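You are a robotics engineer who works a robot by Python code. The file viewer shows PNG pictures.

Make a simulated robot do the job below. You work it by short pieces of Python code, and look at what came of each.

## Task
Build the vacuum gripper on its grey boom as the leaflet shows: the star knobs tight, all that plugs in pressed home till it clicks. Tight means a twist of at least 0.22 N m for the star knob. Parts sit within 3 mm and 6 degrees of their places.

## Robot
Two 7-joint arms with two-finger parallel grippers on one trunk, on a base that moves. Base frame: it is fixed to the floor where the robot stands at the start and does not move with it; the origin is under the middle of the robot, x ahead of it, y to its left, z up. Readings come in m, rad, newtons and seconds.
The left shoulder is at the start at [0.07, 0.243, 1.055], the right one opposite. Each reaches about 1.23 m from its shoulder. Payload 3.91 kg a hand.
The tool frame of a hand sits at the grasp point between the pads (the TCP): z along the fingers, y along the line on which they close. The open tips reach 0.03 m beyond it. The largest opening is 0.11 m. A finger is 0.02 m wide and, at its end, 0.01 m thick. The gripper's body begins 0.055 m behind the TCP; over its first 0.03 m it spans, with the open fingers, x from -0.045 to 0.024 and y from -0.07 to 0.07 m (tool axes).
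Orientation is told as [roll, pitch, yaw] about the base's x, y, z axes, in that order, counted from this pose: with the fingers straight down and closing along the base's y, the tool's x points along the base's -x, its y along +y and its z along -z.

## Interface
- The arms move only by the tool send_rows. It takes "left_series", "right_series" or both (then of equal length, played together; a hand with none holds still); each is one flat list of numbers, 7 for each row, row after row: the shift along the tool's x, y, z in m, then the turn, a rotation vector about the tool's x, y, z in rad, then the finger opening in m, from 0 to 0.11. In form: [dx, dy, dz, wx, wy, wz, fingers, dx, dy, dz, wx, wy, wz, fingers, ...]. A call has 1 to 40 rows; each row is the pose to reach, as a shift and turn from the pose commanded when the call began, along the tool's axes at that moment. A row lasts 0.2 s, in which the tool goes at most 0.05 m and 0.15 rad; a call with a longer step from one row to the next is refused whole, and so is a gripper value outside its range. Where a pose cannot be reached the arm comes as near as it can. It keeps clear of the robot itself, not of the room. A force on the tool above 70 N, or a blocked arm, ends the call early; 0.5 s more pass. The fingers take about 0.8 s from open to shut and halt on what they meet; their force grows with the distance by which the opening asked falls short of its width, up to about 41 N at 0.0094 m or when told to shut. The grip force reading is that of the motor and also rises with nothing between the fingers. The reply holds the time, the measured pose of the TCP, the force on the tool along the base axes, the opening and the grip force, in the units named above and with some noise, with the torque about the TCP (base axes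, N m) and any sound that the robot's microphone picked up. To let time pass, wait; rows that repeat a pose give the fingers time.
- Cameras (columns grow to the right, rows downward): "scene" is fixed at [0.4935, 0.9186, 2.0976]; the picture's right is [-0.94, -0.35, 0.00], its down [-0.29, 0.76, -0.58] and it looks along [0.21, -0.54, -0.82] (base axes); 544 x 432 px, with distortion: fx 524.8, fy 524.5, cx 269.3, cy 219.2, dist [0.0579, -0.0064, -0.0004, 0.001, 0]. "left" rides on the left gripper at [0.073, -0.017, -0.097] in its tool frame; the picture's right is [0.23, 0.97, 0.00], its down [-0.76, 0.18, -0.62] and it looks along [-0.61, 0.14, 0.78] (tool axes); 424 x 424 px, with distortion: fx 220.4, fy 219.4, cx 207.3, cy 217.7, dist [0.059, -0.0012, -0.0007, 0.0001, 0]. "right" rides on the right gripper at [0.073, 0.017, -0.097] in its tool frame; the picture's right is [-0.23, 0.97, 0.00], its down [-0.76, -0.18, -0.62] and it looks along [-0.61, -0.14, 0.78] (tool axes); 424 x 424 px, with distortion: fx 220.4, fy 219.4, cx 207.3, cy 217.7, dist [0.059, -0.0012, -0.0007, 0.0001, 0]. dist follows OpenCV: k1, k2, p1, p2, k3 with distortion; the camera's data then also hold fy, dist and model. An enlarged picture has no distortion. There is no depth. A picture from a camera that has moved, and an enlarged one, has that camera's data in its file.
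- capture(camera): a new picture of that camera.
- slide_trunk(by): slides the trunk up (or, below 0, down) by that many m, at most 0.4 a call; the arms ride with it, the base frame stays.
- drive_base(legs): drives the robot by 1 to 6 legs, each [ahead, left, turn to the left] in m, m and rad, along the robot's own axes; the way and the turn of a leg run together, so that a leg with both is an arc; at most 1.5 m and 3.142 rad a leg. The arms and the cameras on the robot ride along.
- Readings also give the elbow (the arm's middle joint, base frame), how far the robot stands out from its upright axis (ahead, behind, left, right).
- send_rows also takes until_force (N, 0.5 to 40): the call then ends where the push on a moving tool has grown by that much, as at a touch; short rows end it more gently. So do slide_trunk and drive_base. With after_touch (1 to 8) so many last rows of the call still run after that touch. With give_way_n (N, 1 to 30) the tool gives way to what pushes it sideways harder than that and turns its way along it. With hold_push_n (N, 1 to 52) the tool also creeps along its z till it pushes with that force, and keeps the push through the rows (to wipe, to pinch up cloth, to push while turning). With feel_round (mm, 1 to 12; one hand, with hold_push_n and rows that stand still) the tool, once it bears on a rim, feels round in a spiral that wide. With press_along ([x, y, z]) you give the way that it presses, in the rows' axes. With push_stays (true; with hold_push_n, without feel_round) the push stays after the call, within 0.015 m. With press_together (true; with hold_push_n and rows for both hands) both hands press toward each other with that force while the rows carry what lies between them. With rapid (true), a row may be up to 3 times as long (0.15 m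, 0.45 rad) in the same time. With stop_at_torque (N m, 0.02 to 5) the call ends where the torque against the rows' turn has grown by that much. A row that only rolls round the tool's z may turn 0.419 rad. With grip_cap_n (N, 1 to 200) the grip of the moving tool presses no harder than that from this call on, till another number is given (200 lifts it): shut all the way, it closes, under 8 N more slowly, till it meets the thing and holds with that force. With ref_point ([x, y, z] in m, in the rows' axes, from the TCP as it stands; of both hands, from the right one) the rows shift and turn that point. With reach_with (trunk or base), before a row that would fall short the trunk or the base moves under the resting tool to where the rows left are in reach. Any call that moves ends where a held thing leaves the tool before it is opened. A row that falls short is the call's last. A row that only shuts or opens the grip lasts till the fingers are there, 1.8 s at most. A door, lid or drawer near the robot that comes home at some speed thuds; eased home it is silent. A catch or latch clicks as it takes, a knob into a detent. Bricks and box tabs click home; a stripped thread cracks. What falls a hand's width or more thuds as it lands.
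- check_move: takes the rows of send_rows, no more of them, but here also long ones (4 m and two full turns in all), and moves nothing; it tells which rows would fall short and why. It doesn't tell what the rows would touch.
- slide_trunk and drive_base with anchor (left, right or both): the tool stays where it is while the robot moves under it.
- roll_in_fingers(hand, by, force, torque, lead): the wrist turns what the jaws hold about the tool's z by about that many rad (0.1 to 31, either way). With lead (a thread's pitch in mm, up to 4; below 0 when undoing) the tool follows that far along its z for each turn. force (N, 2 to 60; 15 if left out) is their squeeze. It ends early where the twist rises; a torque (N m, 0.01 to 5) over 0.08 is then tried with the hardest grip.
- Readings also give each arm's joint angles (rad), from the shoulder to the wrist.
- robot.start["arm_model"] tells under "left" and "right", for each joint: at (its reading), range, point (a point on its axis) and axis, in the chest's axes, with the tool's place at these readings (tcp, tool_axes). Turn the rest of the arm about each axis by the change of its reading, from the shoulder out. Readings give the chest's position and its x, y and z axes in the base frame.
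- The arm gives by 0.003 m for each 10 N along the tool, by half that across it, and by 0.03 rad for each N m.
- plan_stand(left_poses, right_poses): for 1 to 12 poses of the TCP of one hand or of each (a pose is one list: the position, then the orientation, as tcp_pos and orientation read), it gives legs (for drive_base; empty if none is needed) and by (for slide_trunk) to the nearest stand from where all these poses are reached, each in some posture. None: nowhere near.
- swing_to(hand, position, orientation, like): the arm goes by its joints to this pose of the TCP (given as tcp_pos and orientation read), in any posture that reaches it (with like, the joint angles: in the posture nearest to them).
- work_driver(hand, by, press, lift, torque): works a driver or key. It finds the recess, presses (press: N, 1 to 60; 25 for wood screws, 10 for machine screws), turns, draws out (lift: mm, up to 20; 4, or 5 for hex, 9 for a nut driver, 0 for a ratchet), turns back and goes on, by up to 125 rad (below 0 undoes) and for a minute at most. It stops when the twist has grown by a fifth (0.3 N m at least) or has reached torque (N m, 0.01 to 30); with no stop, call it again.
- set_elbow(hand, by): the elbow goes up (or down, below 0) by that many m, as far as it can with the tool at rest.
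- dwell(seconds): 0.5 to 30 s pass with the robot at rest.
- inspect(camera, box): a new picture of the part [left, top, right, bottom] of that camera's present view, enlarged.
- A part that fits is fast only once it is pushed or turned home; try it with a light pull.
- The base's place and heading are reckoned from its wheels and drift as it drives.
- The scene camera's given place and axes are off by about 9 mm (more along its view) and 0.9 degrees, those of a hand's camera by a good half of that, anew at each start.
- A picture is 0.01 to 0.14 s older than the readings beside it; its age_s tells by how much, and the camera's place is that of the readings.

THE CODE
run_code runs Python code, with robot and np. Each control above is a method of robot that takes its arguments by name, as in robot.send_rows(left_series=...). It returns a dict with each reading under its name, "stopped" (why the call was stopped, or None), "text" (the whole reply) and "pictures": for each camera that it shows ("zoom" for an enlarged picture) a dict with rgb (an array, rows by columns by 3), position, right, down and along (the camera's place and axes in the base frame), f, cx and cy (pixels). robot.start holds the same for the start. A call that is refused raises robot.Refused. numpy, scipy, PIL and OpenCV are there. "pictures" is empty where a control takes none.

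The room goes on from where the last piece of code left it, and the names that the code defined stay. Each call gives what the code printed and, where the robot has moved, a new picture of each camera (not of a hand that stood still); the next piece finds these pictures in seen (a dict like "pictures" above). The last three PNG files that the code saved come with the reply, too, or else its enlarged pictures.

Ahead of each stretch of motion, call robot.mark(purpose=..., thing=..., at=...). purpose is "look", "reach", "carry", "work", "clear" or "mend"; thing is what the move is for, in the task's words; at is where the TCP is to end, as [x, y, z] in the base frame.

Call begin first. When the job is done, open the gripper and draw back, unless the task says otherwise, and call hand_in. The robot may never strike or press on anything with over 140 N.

Request:
begin()

```text
The code runs in /workdir/runs/start0.
time_s: 0.0
left_tcp_pos: [0.7124, 0.1576, 1.1112]
left_orientation: [0.001, 0.001, 0.0]
left_force: [0.6, 0.2, -0.2]
left_wrist_torque: [0.0, 0.01, -0.01]
left_grip_width: 0.11
left_finger_force: 0.1
left_joint angles: [1.614, 0.695, -1.124, 1.854, -1.403, 2.012, -1.939]
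left_elbow: [0.5043, 0.5608, 1.0905]
right_tcp_pos: [0.5257, -0.7932, 1.1793]
right_orientation: [-0.001, 0.0, -0.001]
right_force: [-0.1, -0.3, 0.3]
right_wrist_torque: [0.01, -0.04, 0.01]
right_grip_width: 0.1099
right_finger_force: 0.0
right_joint angles: [2.094, 0.03, 1.463, 1.607, -2.089, -1.632, -1.681]
right_elbow: [0.534, -0.2958, 1.3298]
trunk travel left (down, up): [-0.5, 0.44]
robot x, y, heading: [0.0014, -0.0026, 0.001]
stands out: [0.772, 0.27, 0.656, 0.864]
chest position: [0.0104, -0.0, 1.0551]
chest axes: [[1.0, 0.0, -0.0098], [0.0, 1.0, 0.0006], [0.0098, -0.0006, 1.0]]
at 0 s; pictures: scene, right, left
```

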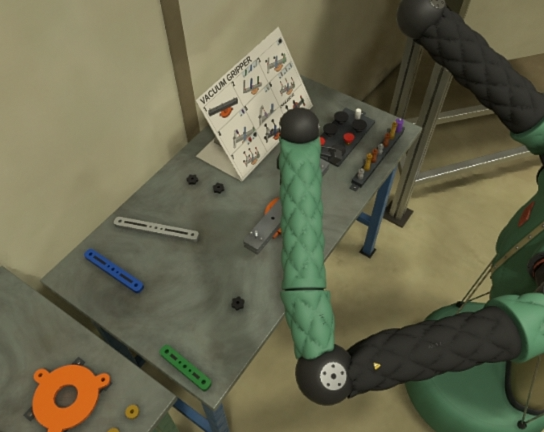

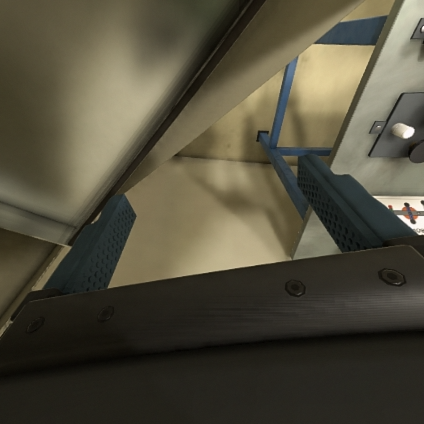

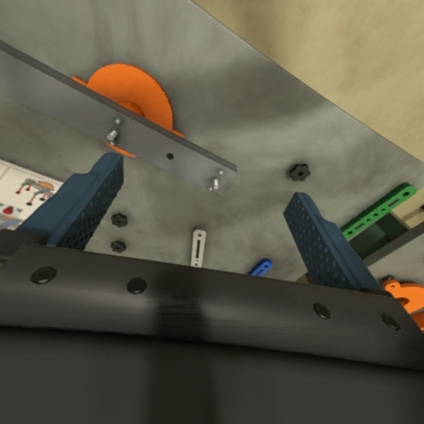

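```python
import numpy as np, cv2
from PIL import Image
print(robot.start.keys())
print(robot.start['text'])
print(robot.start['arm_model'])
for k,v in robot.start['pictures'].items():
    print(k,{a:(b if a!='rgb' else b.shape) for a,b in v.items()})
r=robot.inspect(camera='scene',box=[190,20,330,190])
print(r['text'])
print({a:(b if a!='rgb' else b.shape) for a,b in r['pictures']['zoom'].items()})
r=robot.inspect(camera='scene',box=[300,90,420,200])
r=robot.inspect(camera='scene',box=[170,160,300,270])
```

```text
dict_keys(['stopped', 'text', 'time_s', 'left_tcp_pos', 'left_orientation', 'left_force', 'left_wrist_torque', 'left_grip_width', 'left_finger_force', 'left_joint angles', 'left_elbow', 'right_tcp_pos', 'right_orientation', 'right_force', 'right_wrist_torque', 'right_grip_width', 'right_finger_force', 'right_joint angles', 'right_elbow', 'trunk travel left (down, up)', 'robot x, y, heading', 'stands out', 'chest position', 'chest axes', 'pictures', 'arm_model'])
time_s: 0.0
left_tcp_pos: [0.7124, 0.1576, 1.1112]
left_orientation: [0.001, 0.001, 0.0]
left_force: [0.6, 0.2, -0.2]
left_wrist_torque: [0.0, 0.01, -0.01]
left_grip_width: 0.11
left_finger_force: 0.1
left_joint angles: [1.614, 0.695, -1.124, 1.854, -1.403, 2.012, -1.939]
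left_elbow: [0.5043, 0.5608, 1.0905]
right_tcp_pos: [0.5257, -0.7932, 1.1793]
right_orientation: [-0.001, 0.0, -0.001]
right_force: [-0.1, -0.3, 0.3]
right_wrist_torque: [0.01, -0.04, 0.01]
right_grip_width: 0.1099
right_finger_force: 0.0
right_joint angles: [2.094, 0.03, 1.463, 1.607, -2.089, -1.632, -1.681]
right_elbow: [0.534, -0.2958, 1.3298]
trunk travel left (down, up): [-0.5, 0.44]
robot x, y, heading: [0.0014, -0.0026, 0.001]
stands out: [0.772, 0.27, 0.656, 0.864]
chest position: [0.0104, -0.0, 1.0551]
chest axes: [[1.0, 0.0, -0.0098], [0.0, 1.0, 0.0006], [0.0098, -0.0006, 1.0]]
{'left': {'at': [1.61443, 0.69482, -1.12312, 1.85302, -1.40255, 2.01254, -1.93941], 'range': [[-1.15192, 2.96706], [-0.40143, 2.56563], [-2.56563, 2.56563], [0.03491, 2.51327], [-2.86234, 2.86234], [-2.00713, 2.00713], [-3.00197, 3.00197]], 'point': [[0.0596, 0.1565, 0.0013], [0.0596, 0.2431, 0.0012], [0.1841, 0.347, 0.0078], [0.495, 0.5636, 0.0404], [0.5788, 0.4446, 0.1159], [0.6867, 0.1584, 0.2632], [0.6877, 0.1584, 0.2082]], 'axis': [[0.0, -1.0, 0.0006], [-0.0534, 0.0006, 0.9986], [-0.7671, -0.6402, -0.0407], [0.3248, -0.333, -0.8852], [-0.3177, 0.8432, -0.4337], [0.9326, 0.3604, 0.0175], [-0.0188, 0.0002, 0.9998]], 'slides': [False, False, False, False, False, False, False], 'tcp': [0.6902, 0.1583, 0.0732], 'tool_axes': [[-0.9998, -0.0001, -0.0188], [-0.0001, 1.0, -0.0002], [0.0188, -0.0002, -0.9998]]}, 'right': {'at': [2.0937, 0.03019, 1.46328, 1.60692, -2.08846, -1.63188, -1.68162], 'range': [[-1.15192, 2.96706], [-0.40143, 2.56563], [-2.56563, 2.56563], [0.03491, 2.51327], [-2.86234, 2.86234], [-2.00713, 2.00713], [-3.00197, 3.00197]], 'point': [[0.0596, -0.1553, 0.0014], [0.0596, -0.2419, 0.0015], [0.1993, -0.2468, 0.0838], [0.5223, -0.295, 0.2789], [0.5363, -0.4559, 0.3073], [0.4985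, -0.7926, 0.3275], [0.4995, -0.7926, 0.2725]], 'axis': [[0.0, -1.0, 0.0006], [0.5079, -0.0005, -0.8614], [0.861, -0.0299, 0.5077], [0.5021, -0.1078, -0.858], [-0.1114, -0.992, 0.0594], [-0.9937, 0.1105, -0.0188], [0.0188, -0.0004, -0.9998]], 'slides': [False, False, False, False, False, False, False], 'tcp': [0.5021, -0.7927, 0.1375], 'tool_axes': [[-0.9998, 0.0, -0.0188], [0.0, 1.0, -0.0004], [0.0188, -0.0004, -0.9998]]}}
scene {'position': array([0.4935, 0.9186, 2.0976]), 'right': array([-0.935 , -0.3545,  0.    ]), 'down': array([-0.2891,  0.7625, -0.5789]), 'along': array([ 0.2052, -0.5413, -0.8154]), 'f': 524.8, 'cx': 269.3, 'cy': 219.2, 'fy': 524.5, 'dist': array([ 0.0579, -0.0064, -0.0004,  0.001 ,  0.    ]), 'model': 'radial', 'age_s': 0.09, 'rgb': (432, 544, 3)}
right {'position': array([ 0.452 , -0.7775,  1.2783]), 'right': array([2.256e-01, 9.742e-01, 2.000e-04]), 'down': array([ 0.7618, -0.1766,  0.6233]), 'along': array([ 0.6072, -0.1405, -0.782 ]), 'f': 220.4, 'cx': 207.3, 'cy': 217.7, 'fy': 219.4, 'dist': array([ 0.059 , -0.0012, -0.0007,  0.0001,  0.    ]), 'model': 'radial', 'age_s': 0.08, 'rgb': (424, 424, 3)}
left {'position': array([0.6401, 0.1399, 1.2098]), 'right': array([-2.273e-01,  9.738e-01,  6.000e-04]), 'down': array([0.7621, 0.1775, 0.6226]), 'along': array([ 0.6062,  0.142 , -0.7825]), 'f': 220.4, 'cx': 207.3, 'cy': 217.7, 'fy': 219.4, 'dist': array([ 0.059 , -0.0012, -0.0007,  0.0001,  0.    ]), 'model': 'radial', 'age_s': 0.062, 'rgb': (424, 424, 3)}
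2.58 times; it has an f, cx and cy of its own
{'position': array([0.4935, 0.9186, 2.0976]), 'right': array([-0.935 , -0.3545,  0.    ]), 'down': array([-0.2891,  0.7625, -0.5789]), 'along': array([ 0.2052, -0.5413, -0.8154]), 'f': 1355.4, 'cx': 295.9, 'cy': 510.5, 'age_s': 0.09, 'rgb': (435, 544, 3)}
at 0 s; pictures: 002_zoom.png, 003_zoom.png, 004_zoom.png
```

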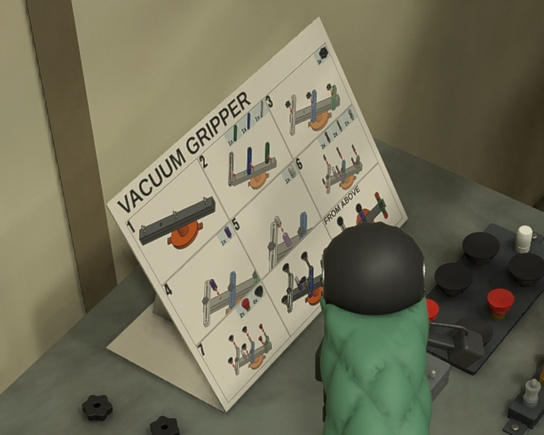

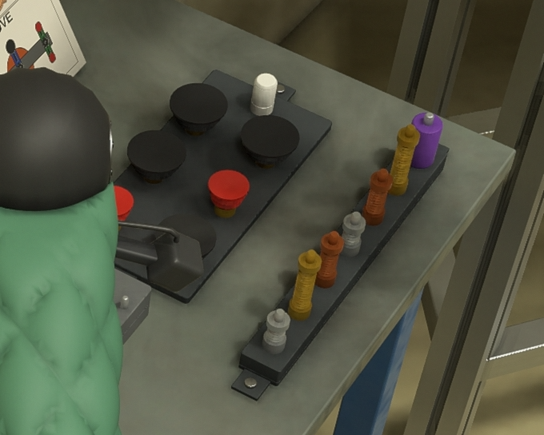

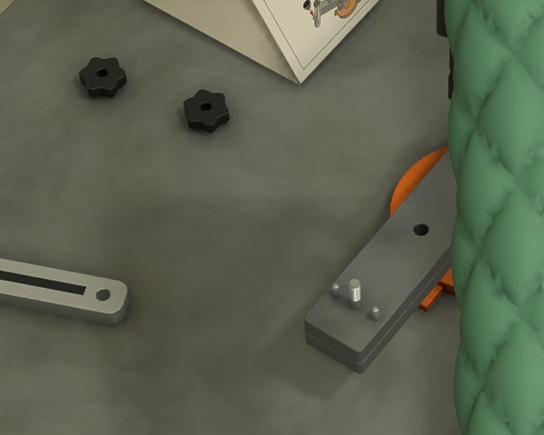

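```python
r=robot.inspect(camera='scene',box=[195,55,275,130])
print(r['text'])
r=robot.inspect(camera='scene',box=[240,25,320,105])
r=robot.inspect(camera='scene',box=[215,105,305,185])
```

```text
5.86 times; it has an f, cx and cy of its own
at 0 s; pictures: 005_zoom.png, 006_zoom.png, 007_zoom.png
```

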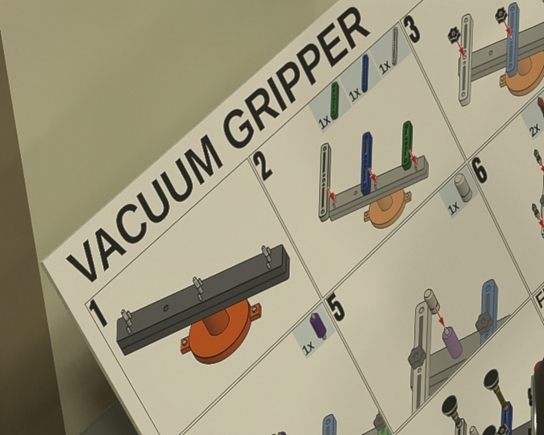

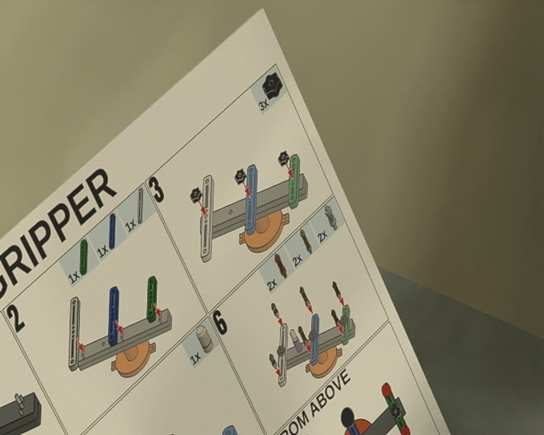

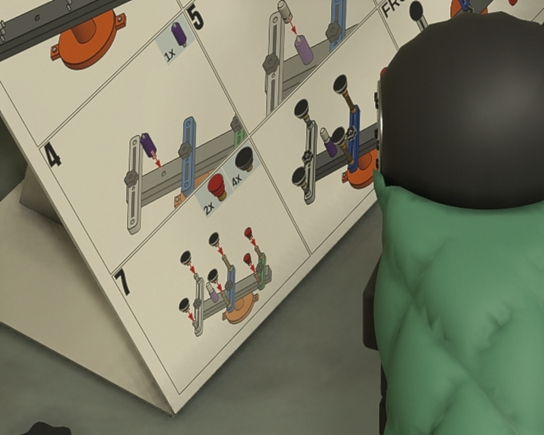

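```python
import numpy as np, cv2
from PIL import Image
from scipy.spatial.transform import Rotation as Rot
def Kof(p):
    return np.array([[p['f'],0,p['cx']],[0,p.get('fy',p['f']),p['cy']],[0,0,1.]])
def Rof(p):
    return np.array([p['right'],p['down'],p['along']])
def proj(p,X):
    X=np.atleast_2d(np.array(X,float))
    c=(X-p['position'])@Rof(p).T
    d=np.array(p.get('dist',np.zeros(5)),float)
    uv,_=cv2.projectPoints(c.reshape(-1,1,3),np.zeros(3),np.zeros(3),Kof(p),d)
    return uv.reshape(-1,2)
def ray(p,uv):
    uv=np.atleast_2d(np.array(uv,float))
    d=np.array(p.get('dist',np.zeros(5)),float)
    n=cv2.undistortPoints(uv.reshape(-1,1,2),Kof(p),d).reshape(-1,2)
    c=np.c_[n,np.ones(len(n))]@Rof(p)
    return c/np.linalg.norm(c,axis=1,keepdims=True)
def onz(p,uv,z):
    r=ray(p,uv); t=(z-p['position'][2])/r[:,2]
    return p['position']+r*t[:,None]
def tri(obs):
    A=np.zeros((3,3));b=np.zeros(3)
    for p,uv in obs:
        r=ray(p,uv)[0];M=np.eye(3)-np.outer(r,r);A+=M;b+=M@p['position']
    X=np.linalg.solve(A,b)
    return X,[np.round(proj(p,X)[0]-uv,1) for p,uv in obs]
def zoom(cam,box,n=1):
    ps=[robot.inspect(camera=cam,box=[int(b) for b in box])['pictures']['zoom'] for i in range(n)]
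    p=dict(ps[0]); p['rgb']=np.mean([q['rgb'] for q in ps],0).astype(np.uint8)
    return p
def save(a,name,s=1):
    if isinstance(a,dict): a=a['rgb']
    if s!=1: a=cv2.resize(a,None,fx=s,fy=s,interpolation=cv2.INTER_CUBIC)
    Image.fromarray(a).save(name)
S0=robot.start['pictures']['scene'];L0=robot.start['pictures']['left'];R0=robot.start['pictures']['right']
z=zoom('scene',[190,20,330,190])
# leaflet corners in that zoom
cor=np.array([[106,203],[319,17],[408,219],[225,411]],float)
rays=ray(z,cor)
W,H=1500,1060
# homography from leaflet px to ray
n=(rays@Rof(z).T); n=n[:,:2]/n[:,2:]
Hm=cv2.getPerspectiveTransform(np.float32([[0,0],[W,0],[W,H],[0,H]]),np.float32(n))
def leaflet(boxes,n=3):
    acc=np.zeros((H,W,3));wt=np.zeros((H,W))
    for b in boxes:
        q=zoom('scene',b,n)
        M=Kof(q)@Hm
        im=cv2.warpPerspective(q['rgb'],M,(W,H),flags=cv2.INTER_CUBIC|cv2.WARP_INVERSE_MAP)
        m=np.zeros(q['rgb'].shape[:2],np.float32);m[3:-3,3:-3]=1
        m=cv2.warpPerspective(m,M,(W,H),flags=cv2.INTER_LINEAR|cv2.WARP_INVERSE_MAP)
        acc+=im*m[...,None];wt+=m
    return (acc/np.maximum(wt,1e-6)[...,None]).astype(np.uint8)
boxes=[[x,y,x+80,y+64] for x in (190,245) for y in (22,70,120)]
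lf=leaflet(boxes)
save(lf,'leaf.png')
```

```text
at 0 s; pictures: leaf.png
```

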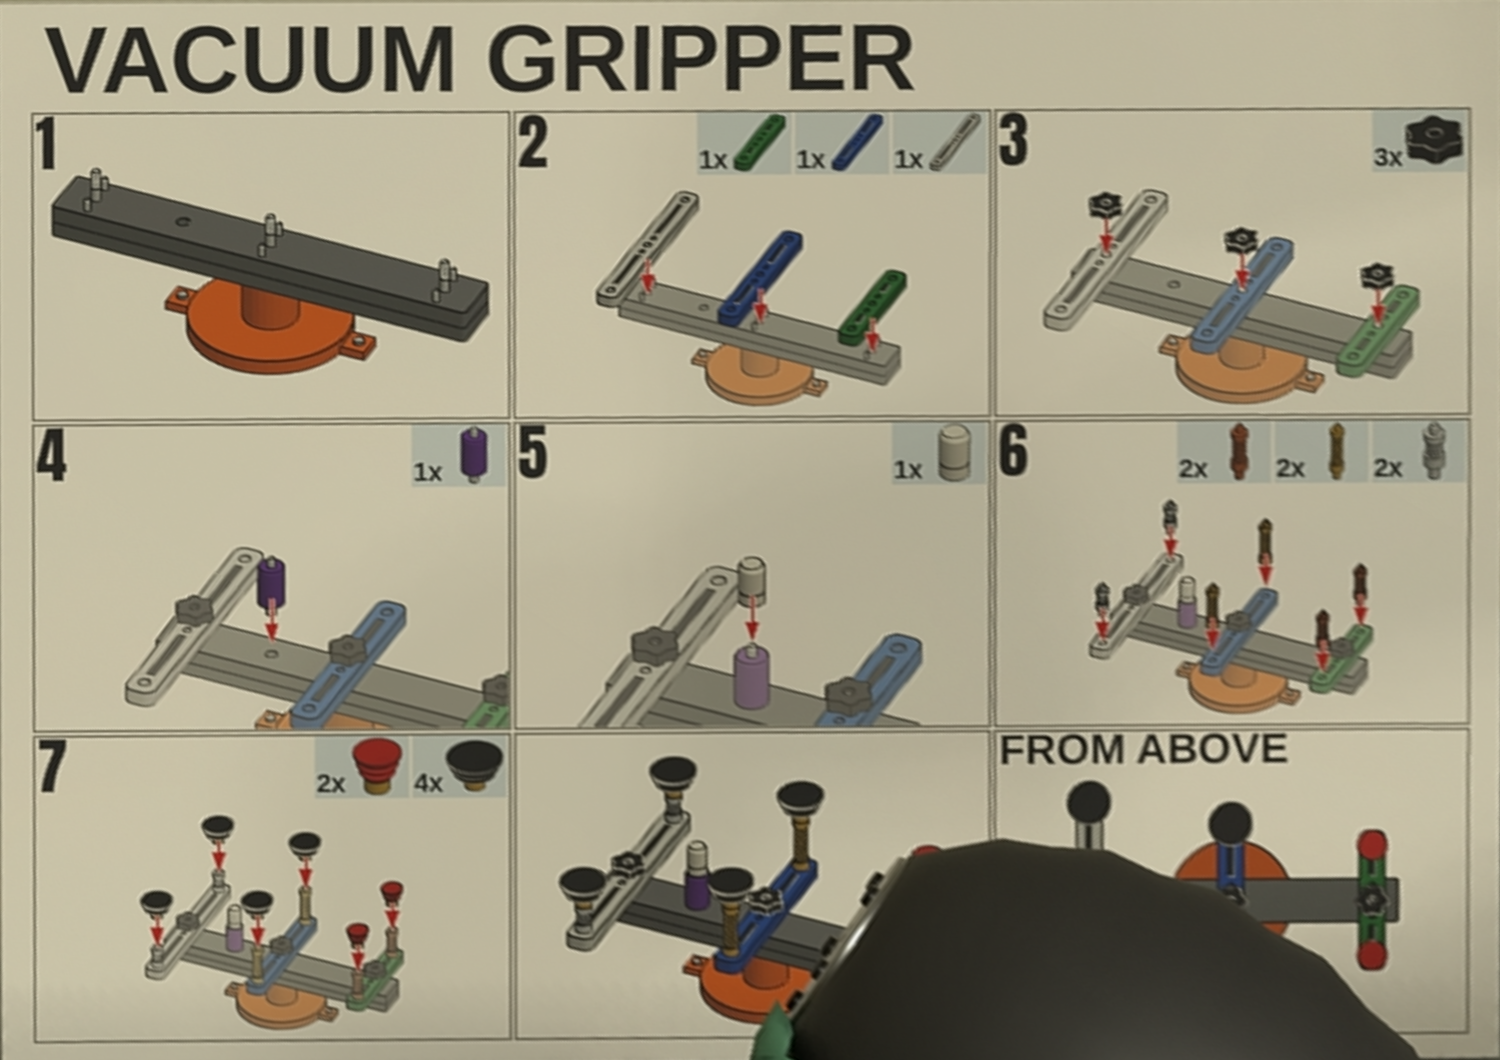

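```python
zl=zoom('left',[60,50,260,210],2); save(zl,'a.png',2)
zs=zoom('scene',[70,190,290,400],2); save(zs,'b.png',2)
save(L0,'c.png',2.5)
print(zl['rgb'].shape,zs['rgb'].shape)
```

```text
(424, 424, 3) (435, 544, 3)
at 0 s; pictures: a.png, b.png, c.png
```

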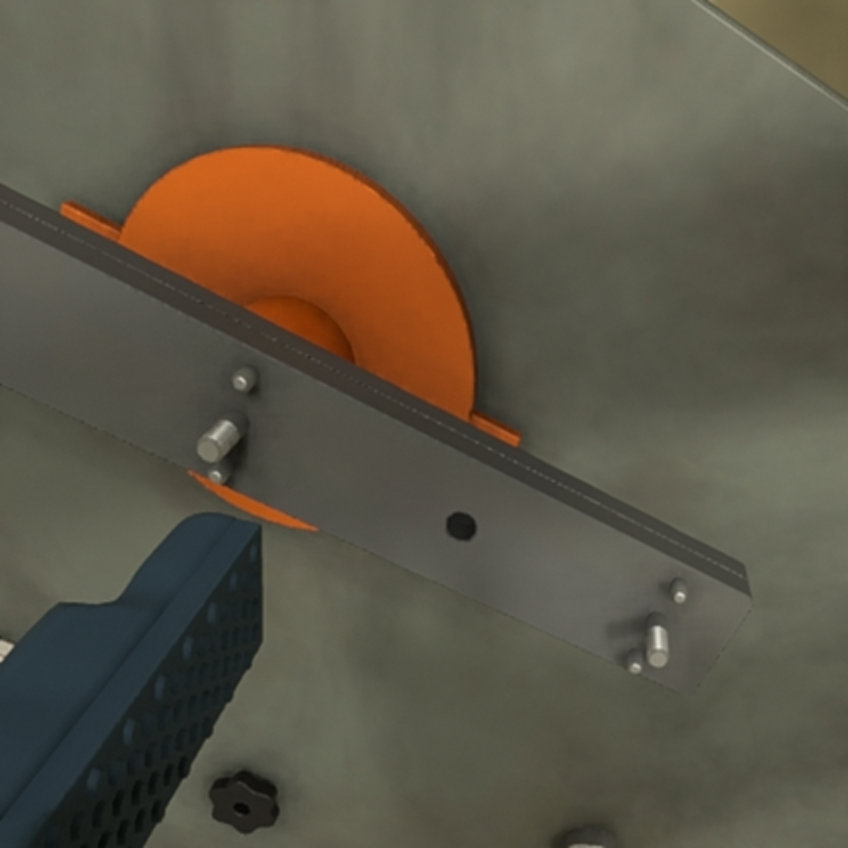

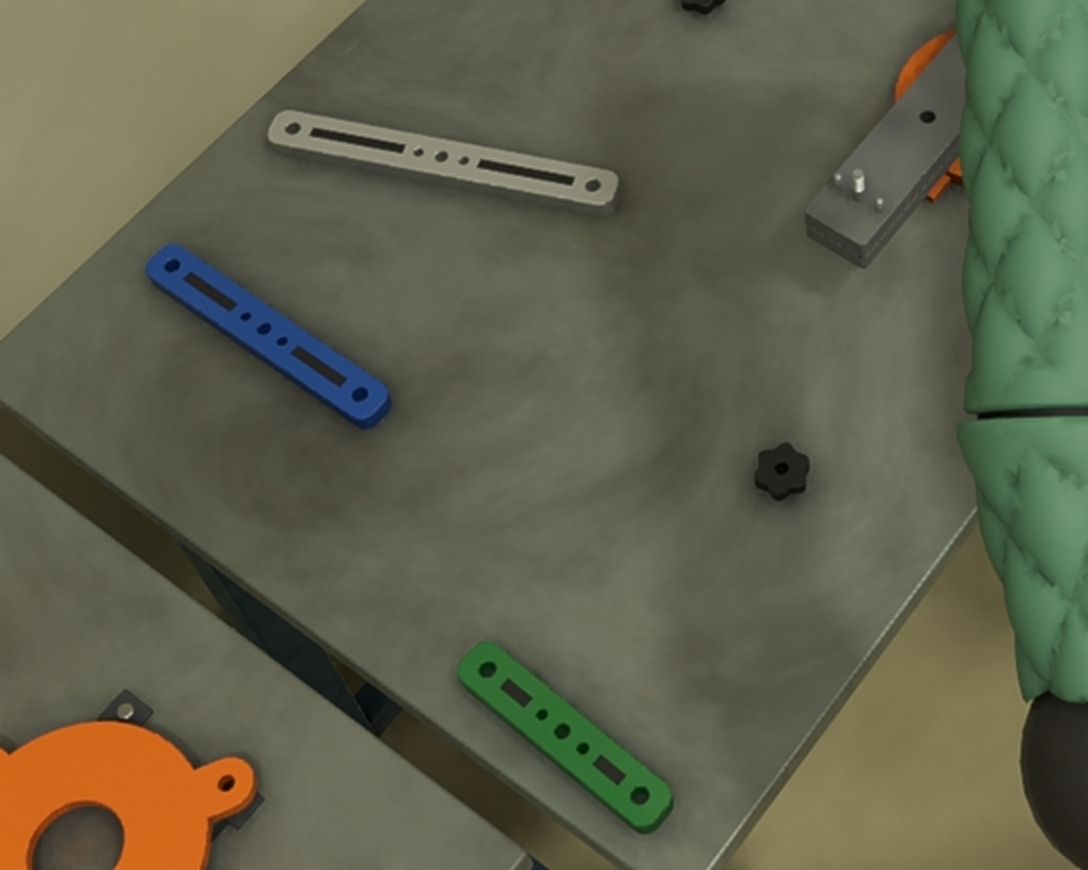

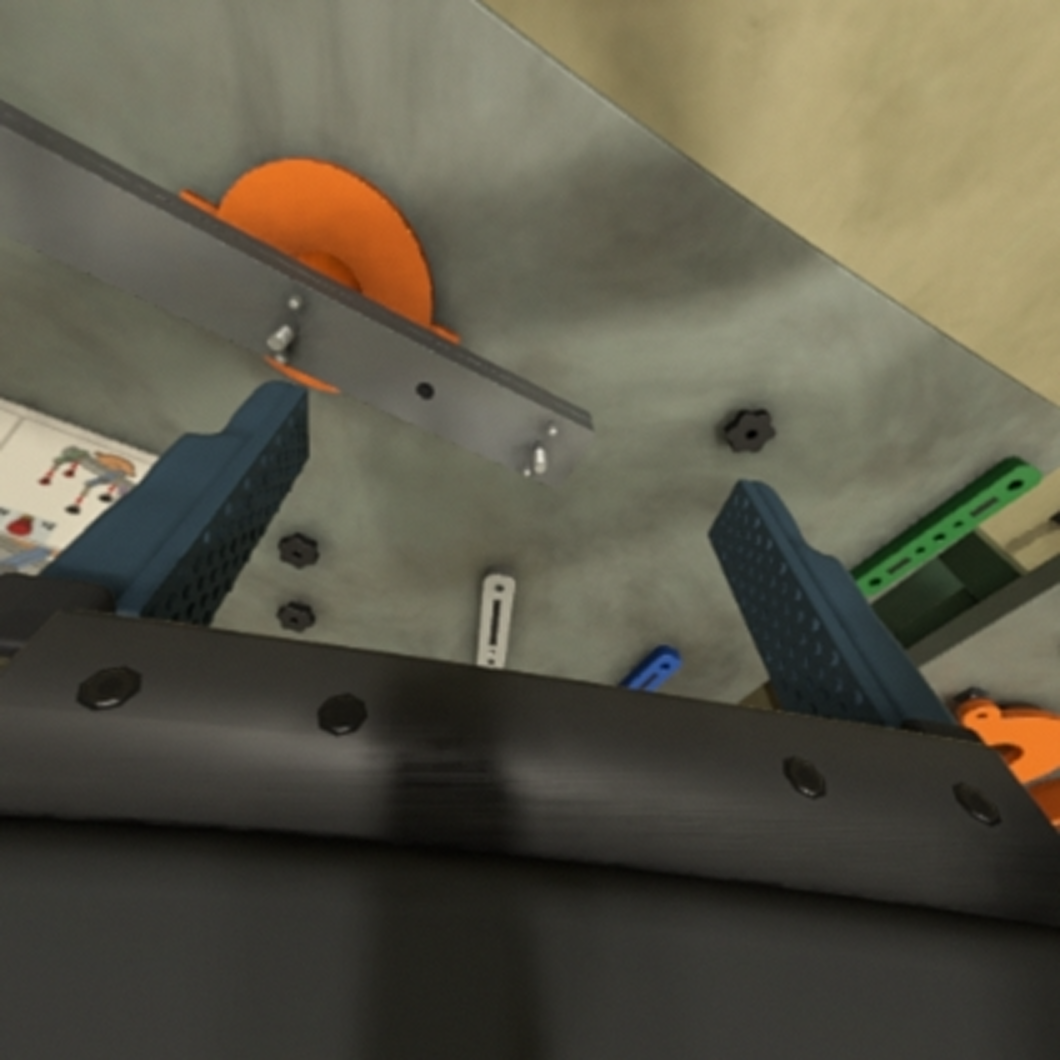

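```python
def u(xy,s): return (np.array(xy,float)+0.5)/s-0.5
pairs={'knobC':[(zs,u((781,467),2)),(L0,u((751,434),2.5))],
'whiteN':[(zs,u((593,185),2)),(L0,u((499,588),2.5))],
'studW':[(zs,u((858,174),2)),(zl,u((657,660),2))],
'hole':[(zs,u((927,116),2)),(zl,u((461,526),2))],
'greenN':[(zs,u((640,795),2)),(L0,u((1015,485),2.5))],
'greenF':[(zs,u((487,669),2)),(L0,u((876,581),2.5))],
'blueN':[(zs,u((359,394),2)),(L0,u((667,665),2.5))]}
np.set_printoptions(precision=4,suppress=True,linewidth=150)
for k,o in pairs.items(): print(k,*tri(o))
```

```text
knobC [0.7954 0.3578 0.8235] [array([1.3, 0.8]), array([-0.5,  1. ])]
whiteN [1.0037 0.2029 0.8184] [array([1.2, 2.1]), array([-0.9,  1.1])]
studW [0.8063 0.1905 0.9211] [array([1.3, 1.3]), array([-1.7,  3. ])]
hole [0.7856 0.1152 0.896 ] [array([1.9, 1.9]), array([-2.4,  4.8])]
greenN [0.7924 0.5818 0.8213] [array([0.4, 0.3]), array([-0.2,  0.3])]
greenF [0.9111 0.5448 0.8197] [array([1.2, 1. ]), array([-0.5,  0.7])]
blueN [1.0761 0.4066 0.8175] [array([1.5, 2.3]), array([-0.8,  1.1])]
at 0 s; pictures: none, as the robot has not moved
```

```python
def topmap(ps,z,x0,x1,y0,y1,res=0.001,grid=0.05):
    # image: up = +x, left = +y
    xs=np.arange(x1,x0,-res); ys=np.arange(y1,y0,-res)
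    X,Y=np.meshgrid(xs,ys,indexing='ij')
    P=np.c_[X.ravel(),Y.ravel(),np.full(X.size,z)]
    out=np.zeros(X.shape+(3,),np.uint8)
    for p in ps:
        c=(P-p['position'])@Rof(p).T
        n=c[:,:2]/c[:,2:]
        d=np.array(p.get('dist',np.zeros(5)),float)
        r2=(n**2).sum(1)
        nd=n*(1+d[0]*r2+d[1]*r2**2)[:,None]
        uv=nd*np.array([p['f'],p.get('fy',p['f'])])+np.array([p['cx'],p['cy']])
        mx=uv[:,0].reshape(X.shape).astype(np.float32);my=uv[:,1].reshape(X.shape).astype(np.float32)
        h,w=p['rgb'].shape[:2]
        ok=(mx>1)&(mx<w-2)&(my>1)&(my<h-2)&(c[:,2].reshape(X.shape)>0)
        im=cv2.remap(p['rgb'],mx,my,cv2.INTER_CUBIC)
        out[ok]=im[ok]
    if grid:
        for gx in np.arange(np.ceil(x0/grid)*grid,x1,grid):
            r=int(round((x1-gx)/res)); 
            ov=out.copy();cv2.line(ov,(0,r),(out.shape[1],r),(0,255,255),1);out=cv2.addWeighted(ov,.25,out,.75,0)
            cv2.putText(out,'%.3g'%gx,(2,r-2),0,0.4,(255,255,0),1)
        for gy in np.arange(np.ceil(y0/grid)*grid,y1,grid):
            cc=int(round((y1-gy)/res)); 
            ov=out.copy();cv2.line(ov,(cc,0),(cc,out.shape[0]),(0,255,255),1);out=cv2.addWeighted(ov,.25,out,.75,0)
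            cv2.putText(out,'%.3g'%round(gy,4),(cc+2,12),0,0.4,(255,255,0),1)
    return out
tiles=[zoom('scene',[x,y,x+150,y+120]) for x in (30,160,290) for y in (70,180,300)]
save(topmap([S0]+tiles,0.82,0.4,1.35,-0.7,0.75),'a.png')
zr=zoom('right',[330,60,424,250],2); save(zr,'b.png',2)
```

```text
at 0 s; pictures: a.png, b.png
```

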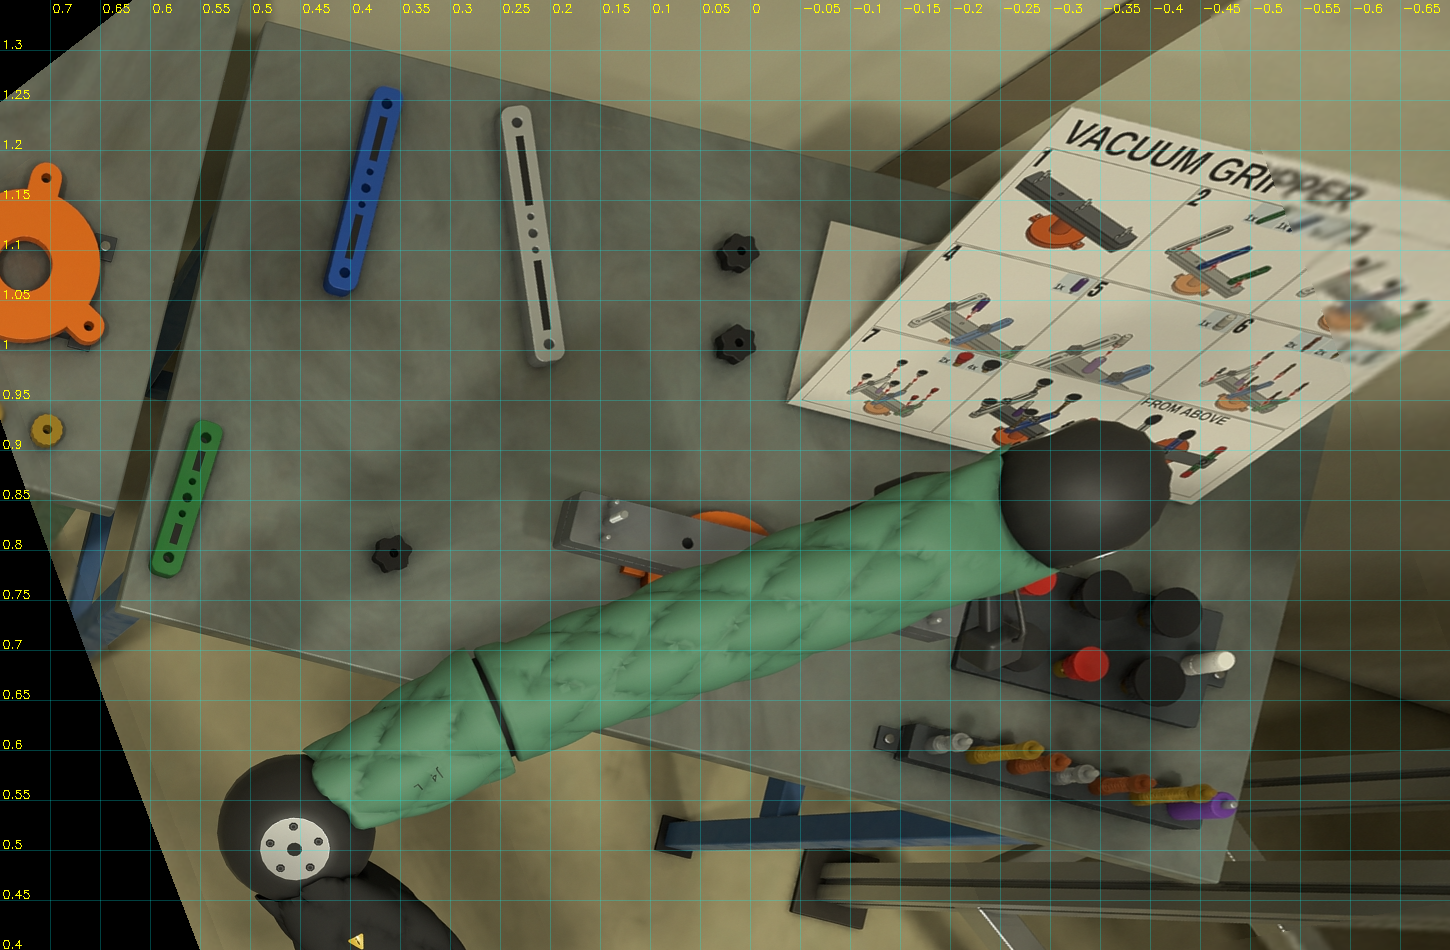

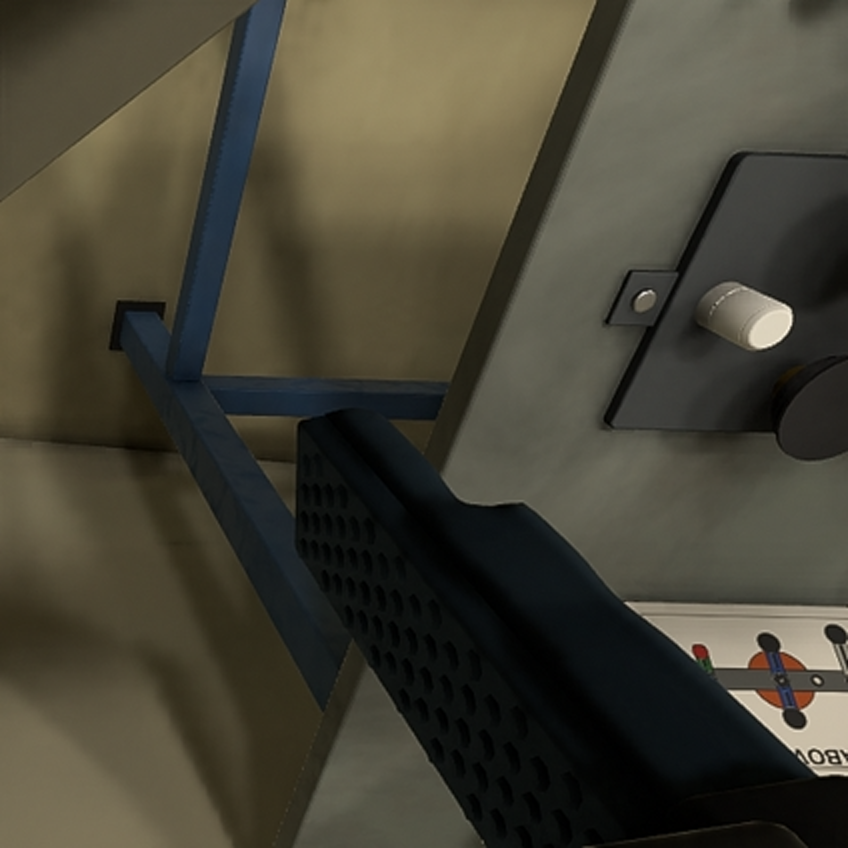

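```python
a=zoom('scene',[330,0,544,260],2); save(a,'a.png',2); zf=a
b=zoom('right',[0,0,424,424],2); save(b,'b.png',2); zrf=b
print(onz(S0,[[400,217],[368,252],[415,400],[480,330],[420,375]],0))
print(robot.plan_stand(left_poses=[[1.162,0.384,0.84,0,0,-0.24],[1.162,0.384,0.94,0,0,-0.24],[0.85,0.56,0.84,0,0,-0.3],[0.73,-0.11,0.93,0,0,-0.24],[1.1,0.01,0.84,0,0,0]]))
print(robot.plan_stand(left_poses=[[1.162,0.384,0.84,0,0,-0.24],[1.162,0.384,0.94,0,0,-0.24],[0.85,0.56,0.84,0,0,-0.3],[0.73,-0.11,0.93,0,0,-0.24],[1.1,0.01,0.84,0,0,0]],right_poses=[[0.54,-0.42,0.88,0,0,-0.24],[0.6,-0.17,0.88,0,0,-0.24],[0.9,0.16,0.96,0,0,-0.24],[0.68,0.21,0.96,0,0,-0.24]]))
```

```text
[[ 0.4278 -0.713   0.    ]
 [ 0.5226 -0.4614  0.    ]
 [ 0.183   0.1346  0.    ]
 [-0.0126 -0.2523  0.    ]
 [ 0.1837  0.0297  0.    ]]
{'stopped': None, 'text': 'legs: [[0.3, 0.0, 0.0]]\nby: 0.0', 'legs': [[0.3, 0.0, 0.0]], 'by': 0.0, 'pictures': {}}
{'stopped': None, 'text': 'legs: [[0.225, 0.075, 0.0], [0.0, 0.0, -0.262]]\nby: 0.2', 'legs': [[0.225, 0.075, 0.0], [0.0, 0.0, -0.262]], 'by': 0.2, 'pictures': {}}
at 0 s; pictures: scene, a.png, b.png
```

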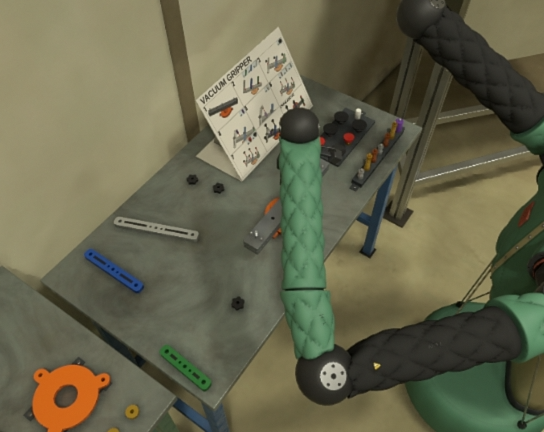

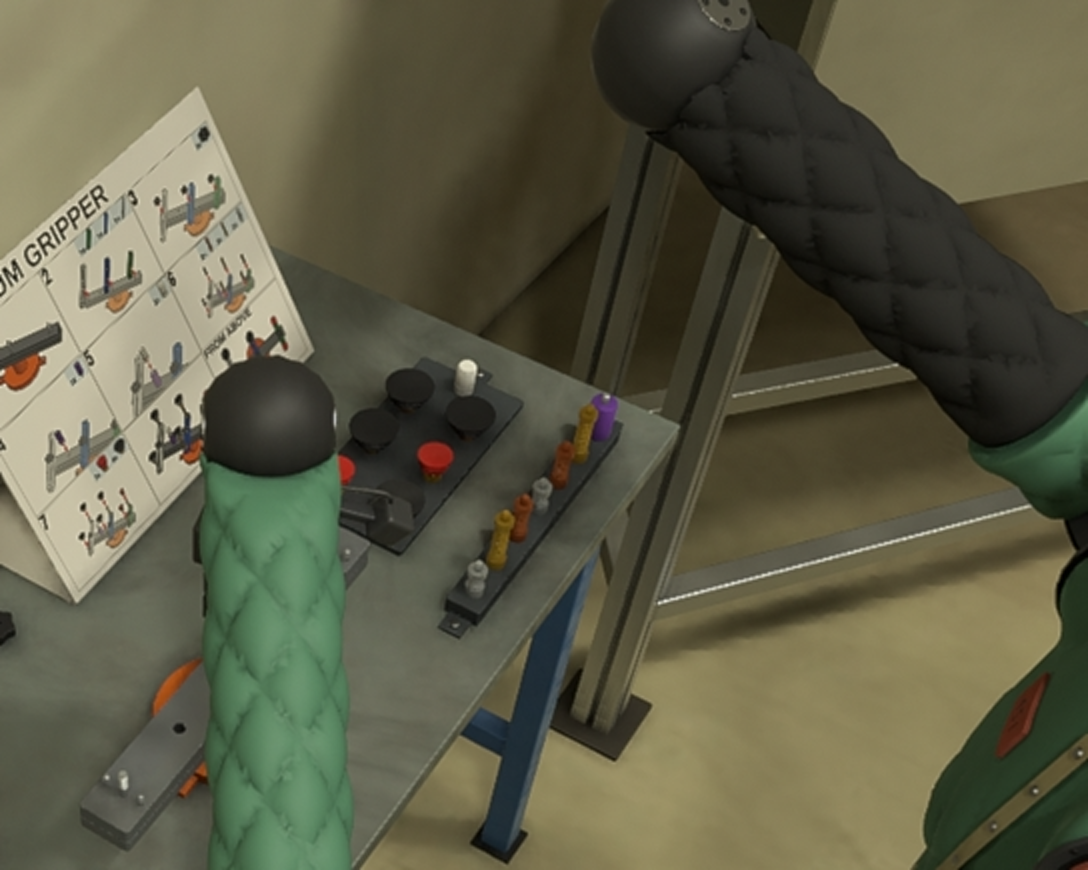

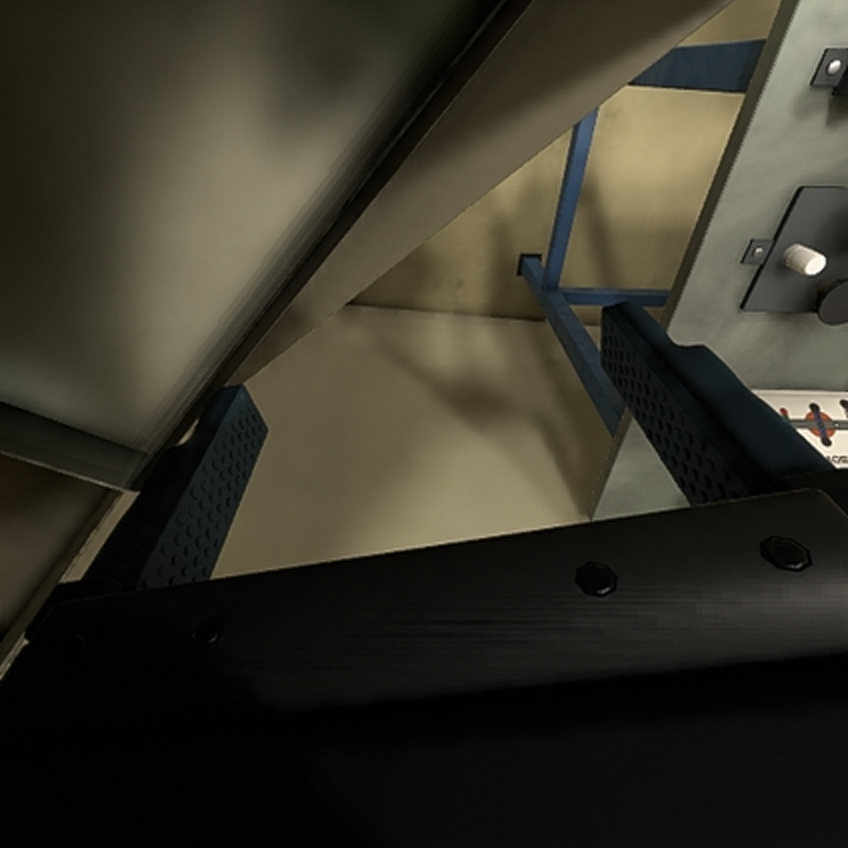

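```python
def draw(p,pts,s=2,labels=None,col=(255,255,0),im=None,r=3):
    if im is None: im=cv2.resize(p['rgb'],None,fx=s,fy=s,interpolation=cv2.INTER_CUBIC)
    for i,uv in enumerate(proj(p,pts)):
        q=(uv+0.5)*s-0.5
        if np.abs(q).max()>5000: continue
        cv2.circle(im,(int(round(q[0]*16)),int(round(q[1]*16))),r*16,col,1,cv2.LINE_AA,4)
        if labels is not None: cv2.putText(im,str(labels[i]),(int(q[0])+5,int(q[1])),0,0.45,col,1)
    return im
zz=np.arange(0,1.4,0.1)
pts=[[0.428,-0.713,z] for z in zz]
save(draw(zf,pts,2,['%.1f'%z for z in zz]),'a.png')
a=zoom('scene',[380,0,480,80],3); save(np.clip(a['rgb']*1.8,0,255).astype(np.uint8),'b.png',2); zg=a
for z in (0.9,1.0,1.05,1.1):
    print(z,onz(zrf,u([[137,490],[0,450],[147,455],[505,0],[735,0],[250,380]],2),z))
```

```text
0.9 [[ 0.7536 -1.18    0.9   ]
 [ 0.6658 -1.2879  0.9   ]
 [ 0.708  -1.1374  0.9   ]
 [ 0.4334 -0.7181  0.9   ]
 [ 0.4645 -0.5837  0.9   ]
 [ 0.6451 -0.9855  0.9   ]]
1.0 [[ 0.6738 -1.0736  1.    ]
 [ 0.6093 -1.153   1.    ]
 [ 0.6403 -1.0422  1.    ]
 [ 0.4383 -0.7338  1.    ]
 [ 0.4612 -0.6349  1.    ]
 [ 0.594  -0.9305  1.    ]]
1.05 [[ 0.634  -1.0204  1.05  ]
 [ 0.581  -1.0855  1.05  ]
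 [ 0.6065 -0.9947  1.05  ]
 [ 0.4408 -0.7417  1.05  ]
 [ 0.4596 -0.6605  1.05  ]
 [ 0.5685 -0.9031  1.05  ]]
1.1 [[ 0.5941 -0.9672  1.1   ]
 [ 0.5527 -1.018   1.1   ]
 [ 0.5727 -0.9471  1.1   ]
 [ 0.4432 -0.7495  1.1   ]
 [ 0.4579 -0.6862  1.1   ]
 [ 0.543  -0.8756  1.1   ]]
at 0 s; pictures: a.png, b.png
```

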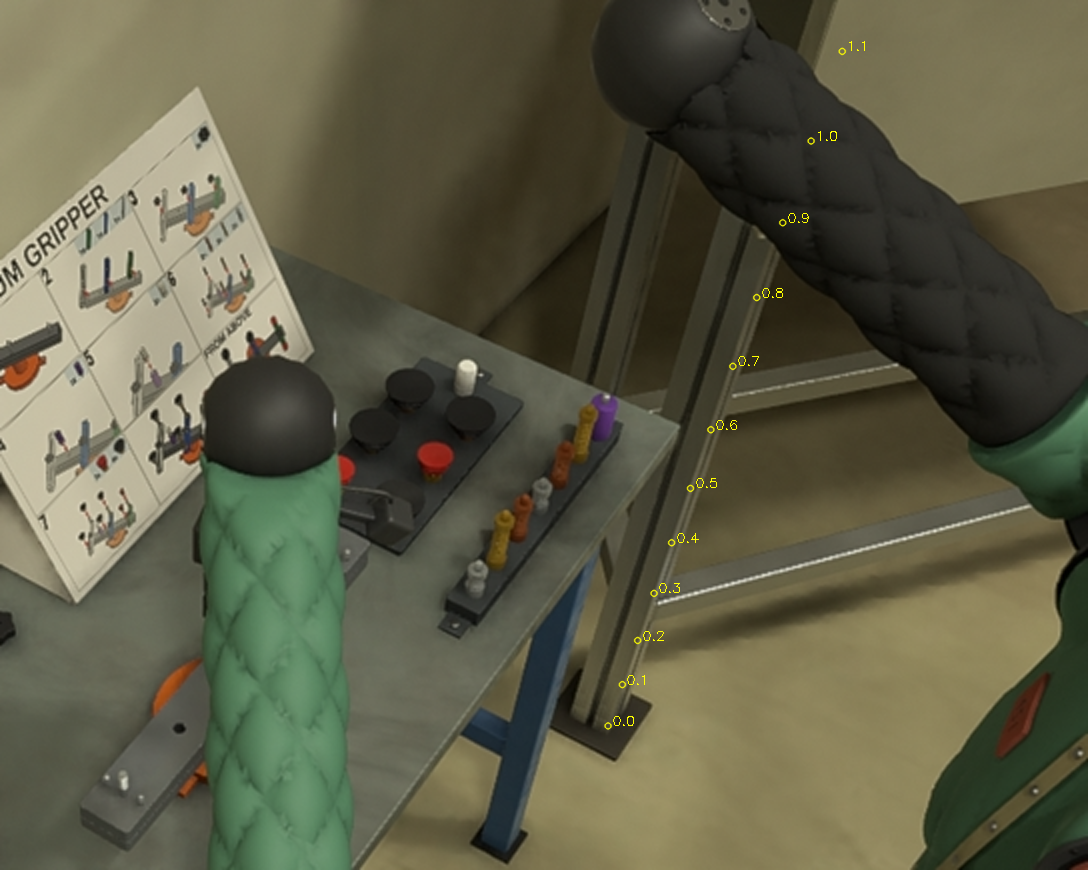

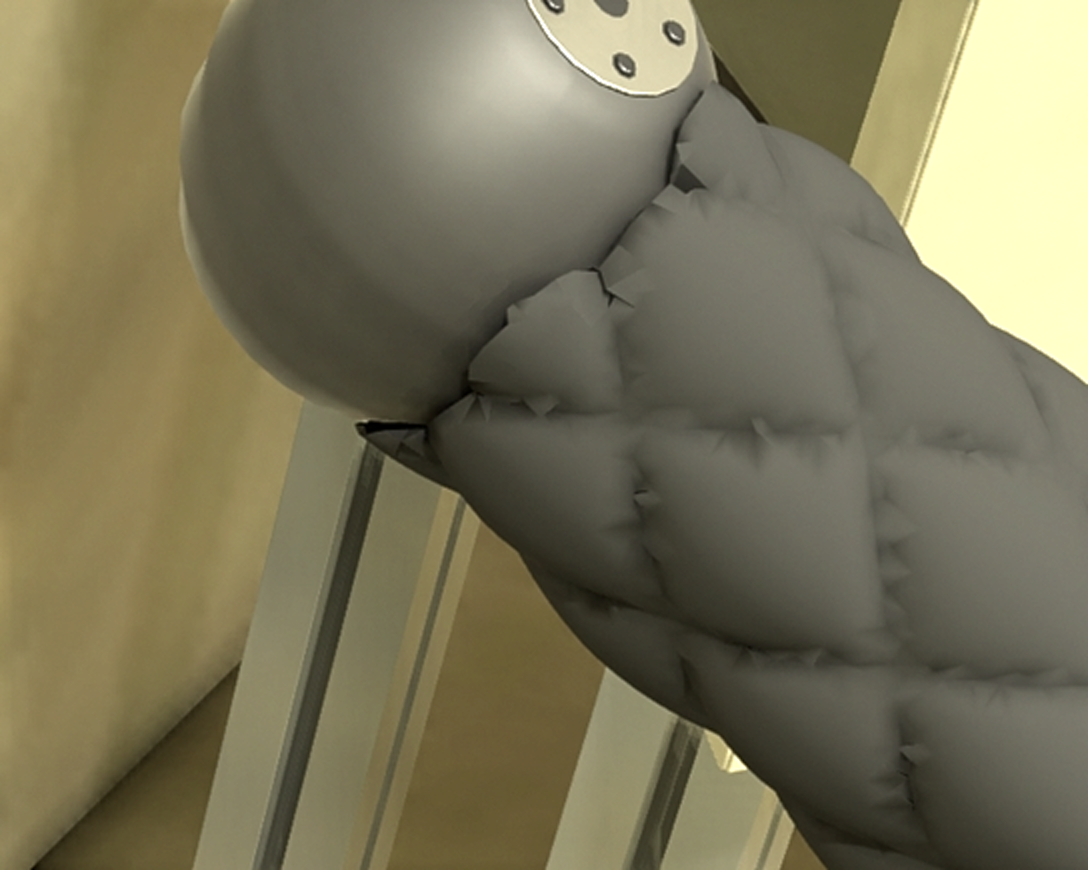

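```python
print('foot',onz(zf,u([[552,722],[615,757],[651,707],[583,675],[575,718],[608,733],[625,710]],2),0.0))
for z in (0.2,0.25,0.3):
    print(z,'railA',onz(zf,u([[658,603],[1030,507]],2),z),'railB',onz(zf,u([[635,412],[733,397],[900,365]],2),z))
for z in (0.8,0.85,0.9): print(z,'panel',onz(zf,u([[760,238],[955,205],[1087,180]],2),z))
g=(255*(zrf['rgb']/255.)**0.55).astype(np.uint8); save(g,'a.png',2)
a=zoom('scene',[380,0,544,130],3); save((255*(a['rgb']/255.)**0.6).astype(np.uint8),'b.png',2)
print(proj(S0,[[0.5257,-0.7932,1.1793],[0.5257,-0.7932,1.15],[0.452,-0.7775,1.2783]]))
```

```text
foot [[ 0.5051 -0.6905  0.    ]
 [ 0.4057 -0.6619  0.    ]
 [ 0.3758 -0.7685  0.    ]
 [ 0.4824 -0.7911  0.    ]
 [ 0.4754 -0.7094  0.    ]
 [ 0.4244 -0.7     0.    ]
 [ 0.4102 -0.7496  0.    ]]
0.2 railA [[ 0.4149 -0.7879  0.2   ]
 [-0.0504 -1.1561  0.2   ]] railB [[ 0.5236 -1.1449  0.2   ]
 [ 0.3914 -1.2292  0.2   ]
 [ 0.1636 -1.3903  0.2   ]]
0.25 railA [[ 0.417  -0.743   0.25  ]
 [-0.0361 -1.1014  0.25  ]] railB [[ 0.5228 -1.0905  0.25  ]
 [ 0.394  -1.1726  0.25  ]
 [ 0.1723 -1.3294  0.25  ]]
0.3 railA [[ 0.419  -0.698   0.3   ]
 [-0.0218 -1.0468  0.3   ]] railB [[ 0.522  -1.0361  0.3   ]
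 [ 0.3967 -1.1161  0.3   ]
 [ 0.181  -1.2686  0.3   ]]
0.8 panel [[ 0.4413 -0.8132  0.8   ]
 [ 0.2437 -0.9496  0.8   ]
 [ 0.1065 -1.0496  0.8   ]]
0.85 panel [[ 0.4433 -0.7465  0.85  ]
 [ 0.2533 -0.8776  0.85  ]
 [ 0.1214 -0.9737  0.85  ]]
0.9 panel [[ 0.4453 -0.6798  0.9   ]
 [ 0.263  -0.8056  0.9   ]
 [ 0.1363 -0.8979  0.9   ]]
[[452.9652 -29.83  ]
 [450.2069 -20.7842]
 [487.7092 -55.8156]]
at 0 s; pictures: a.png, b.png
```

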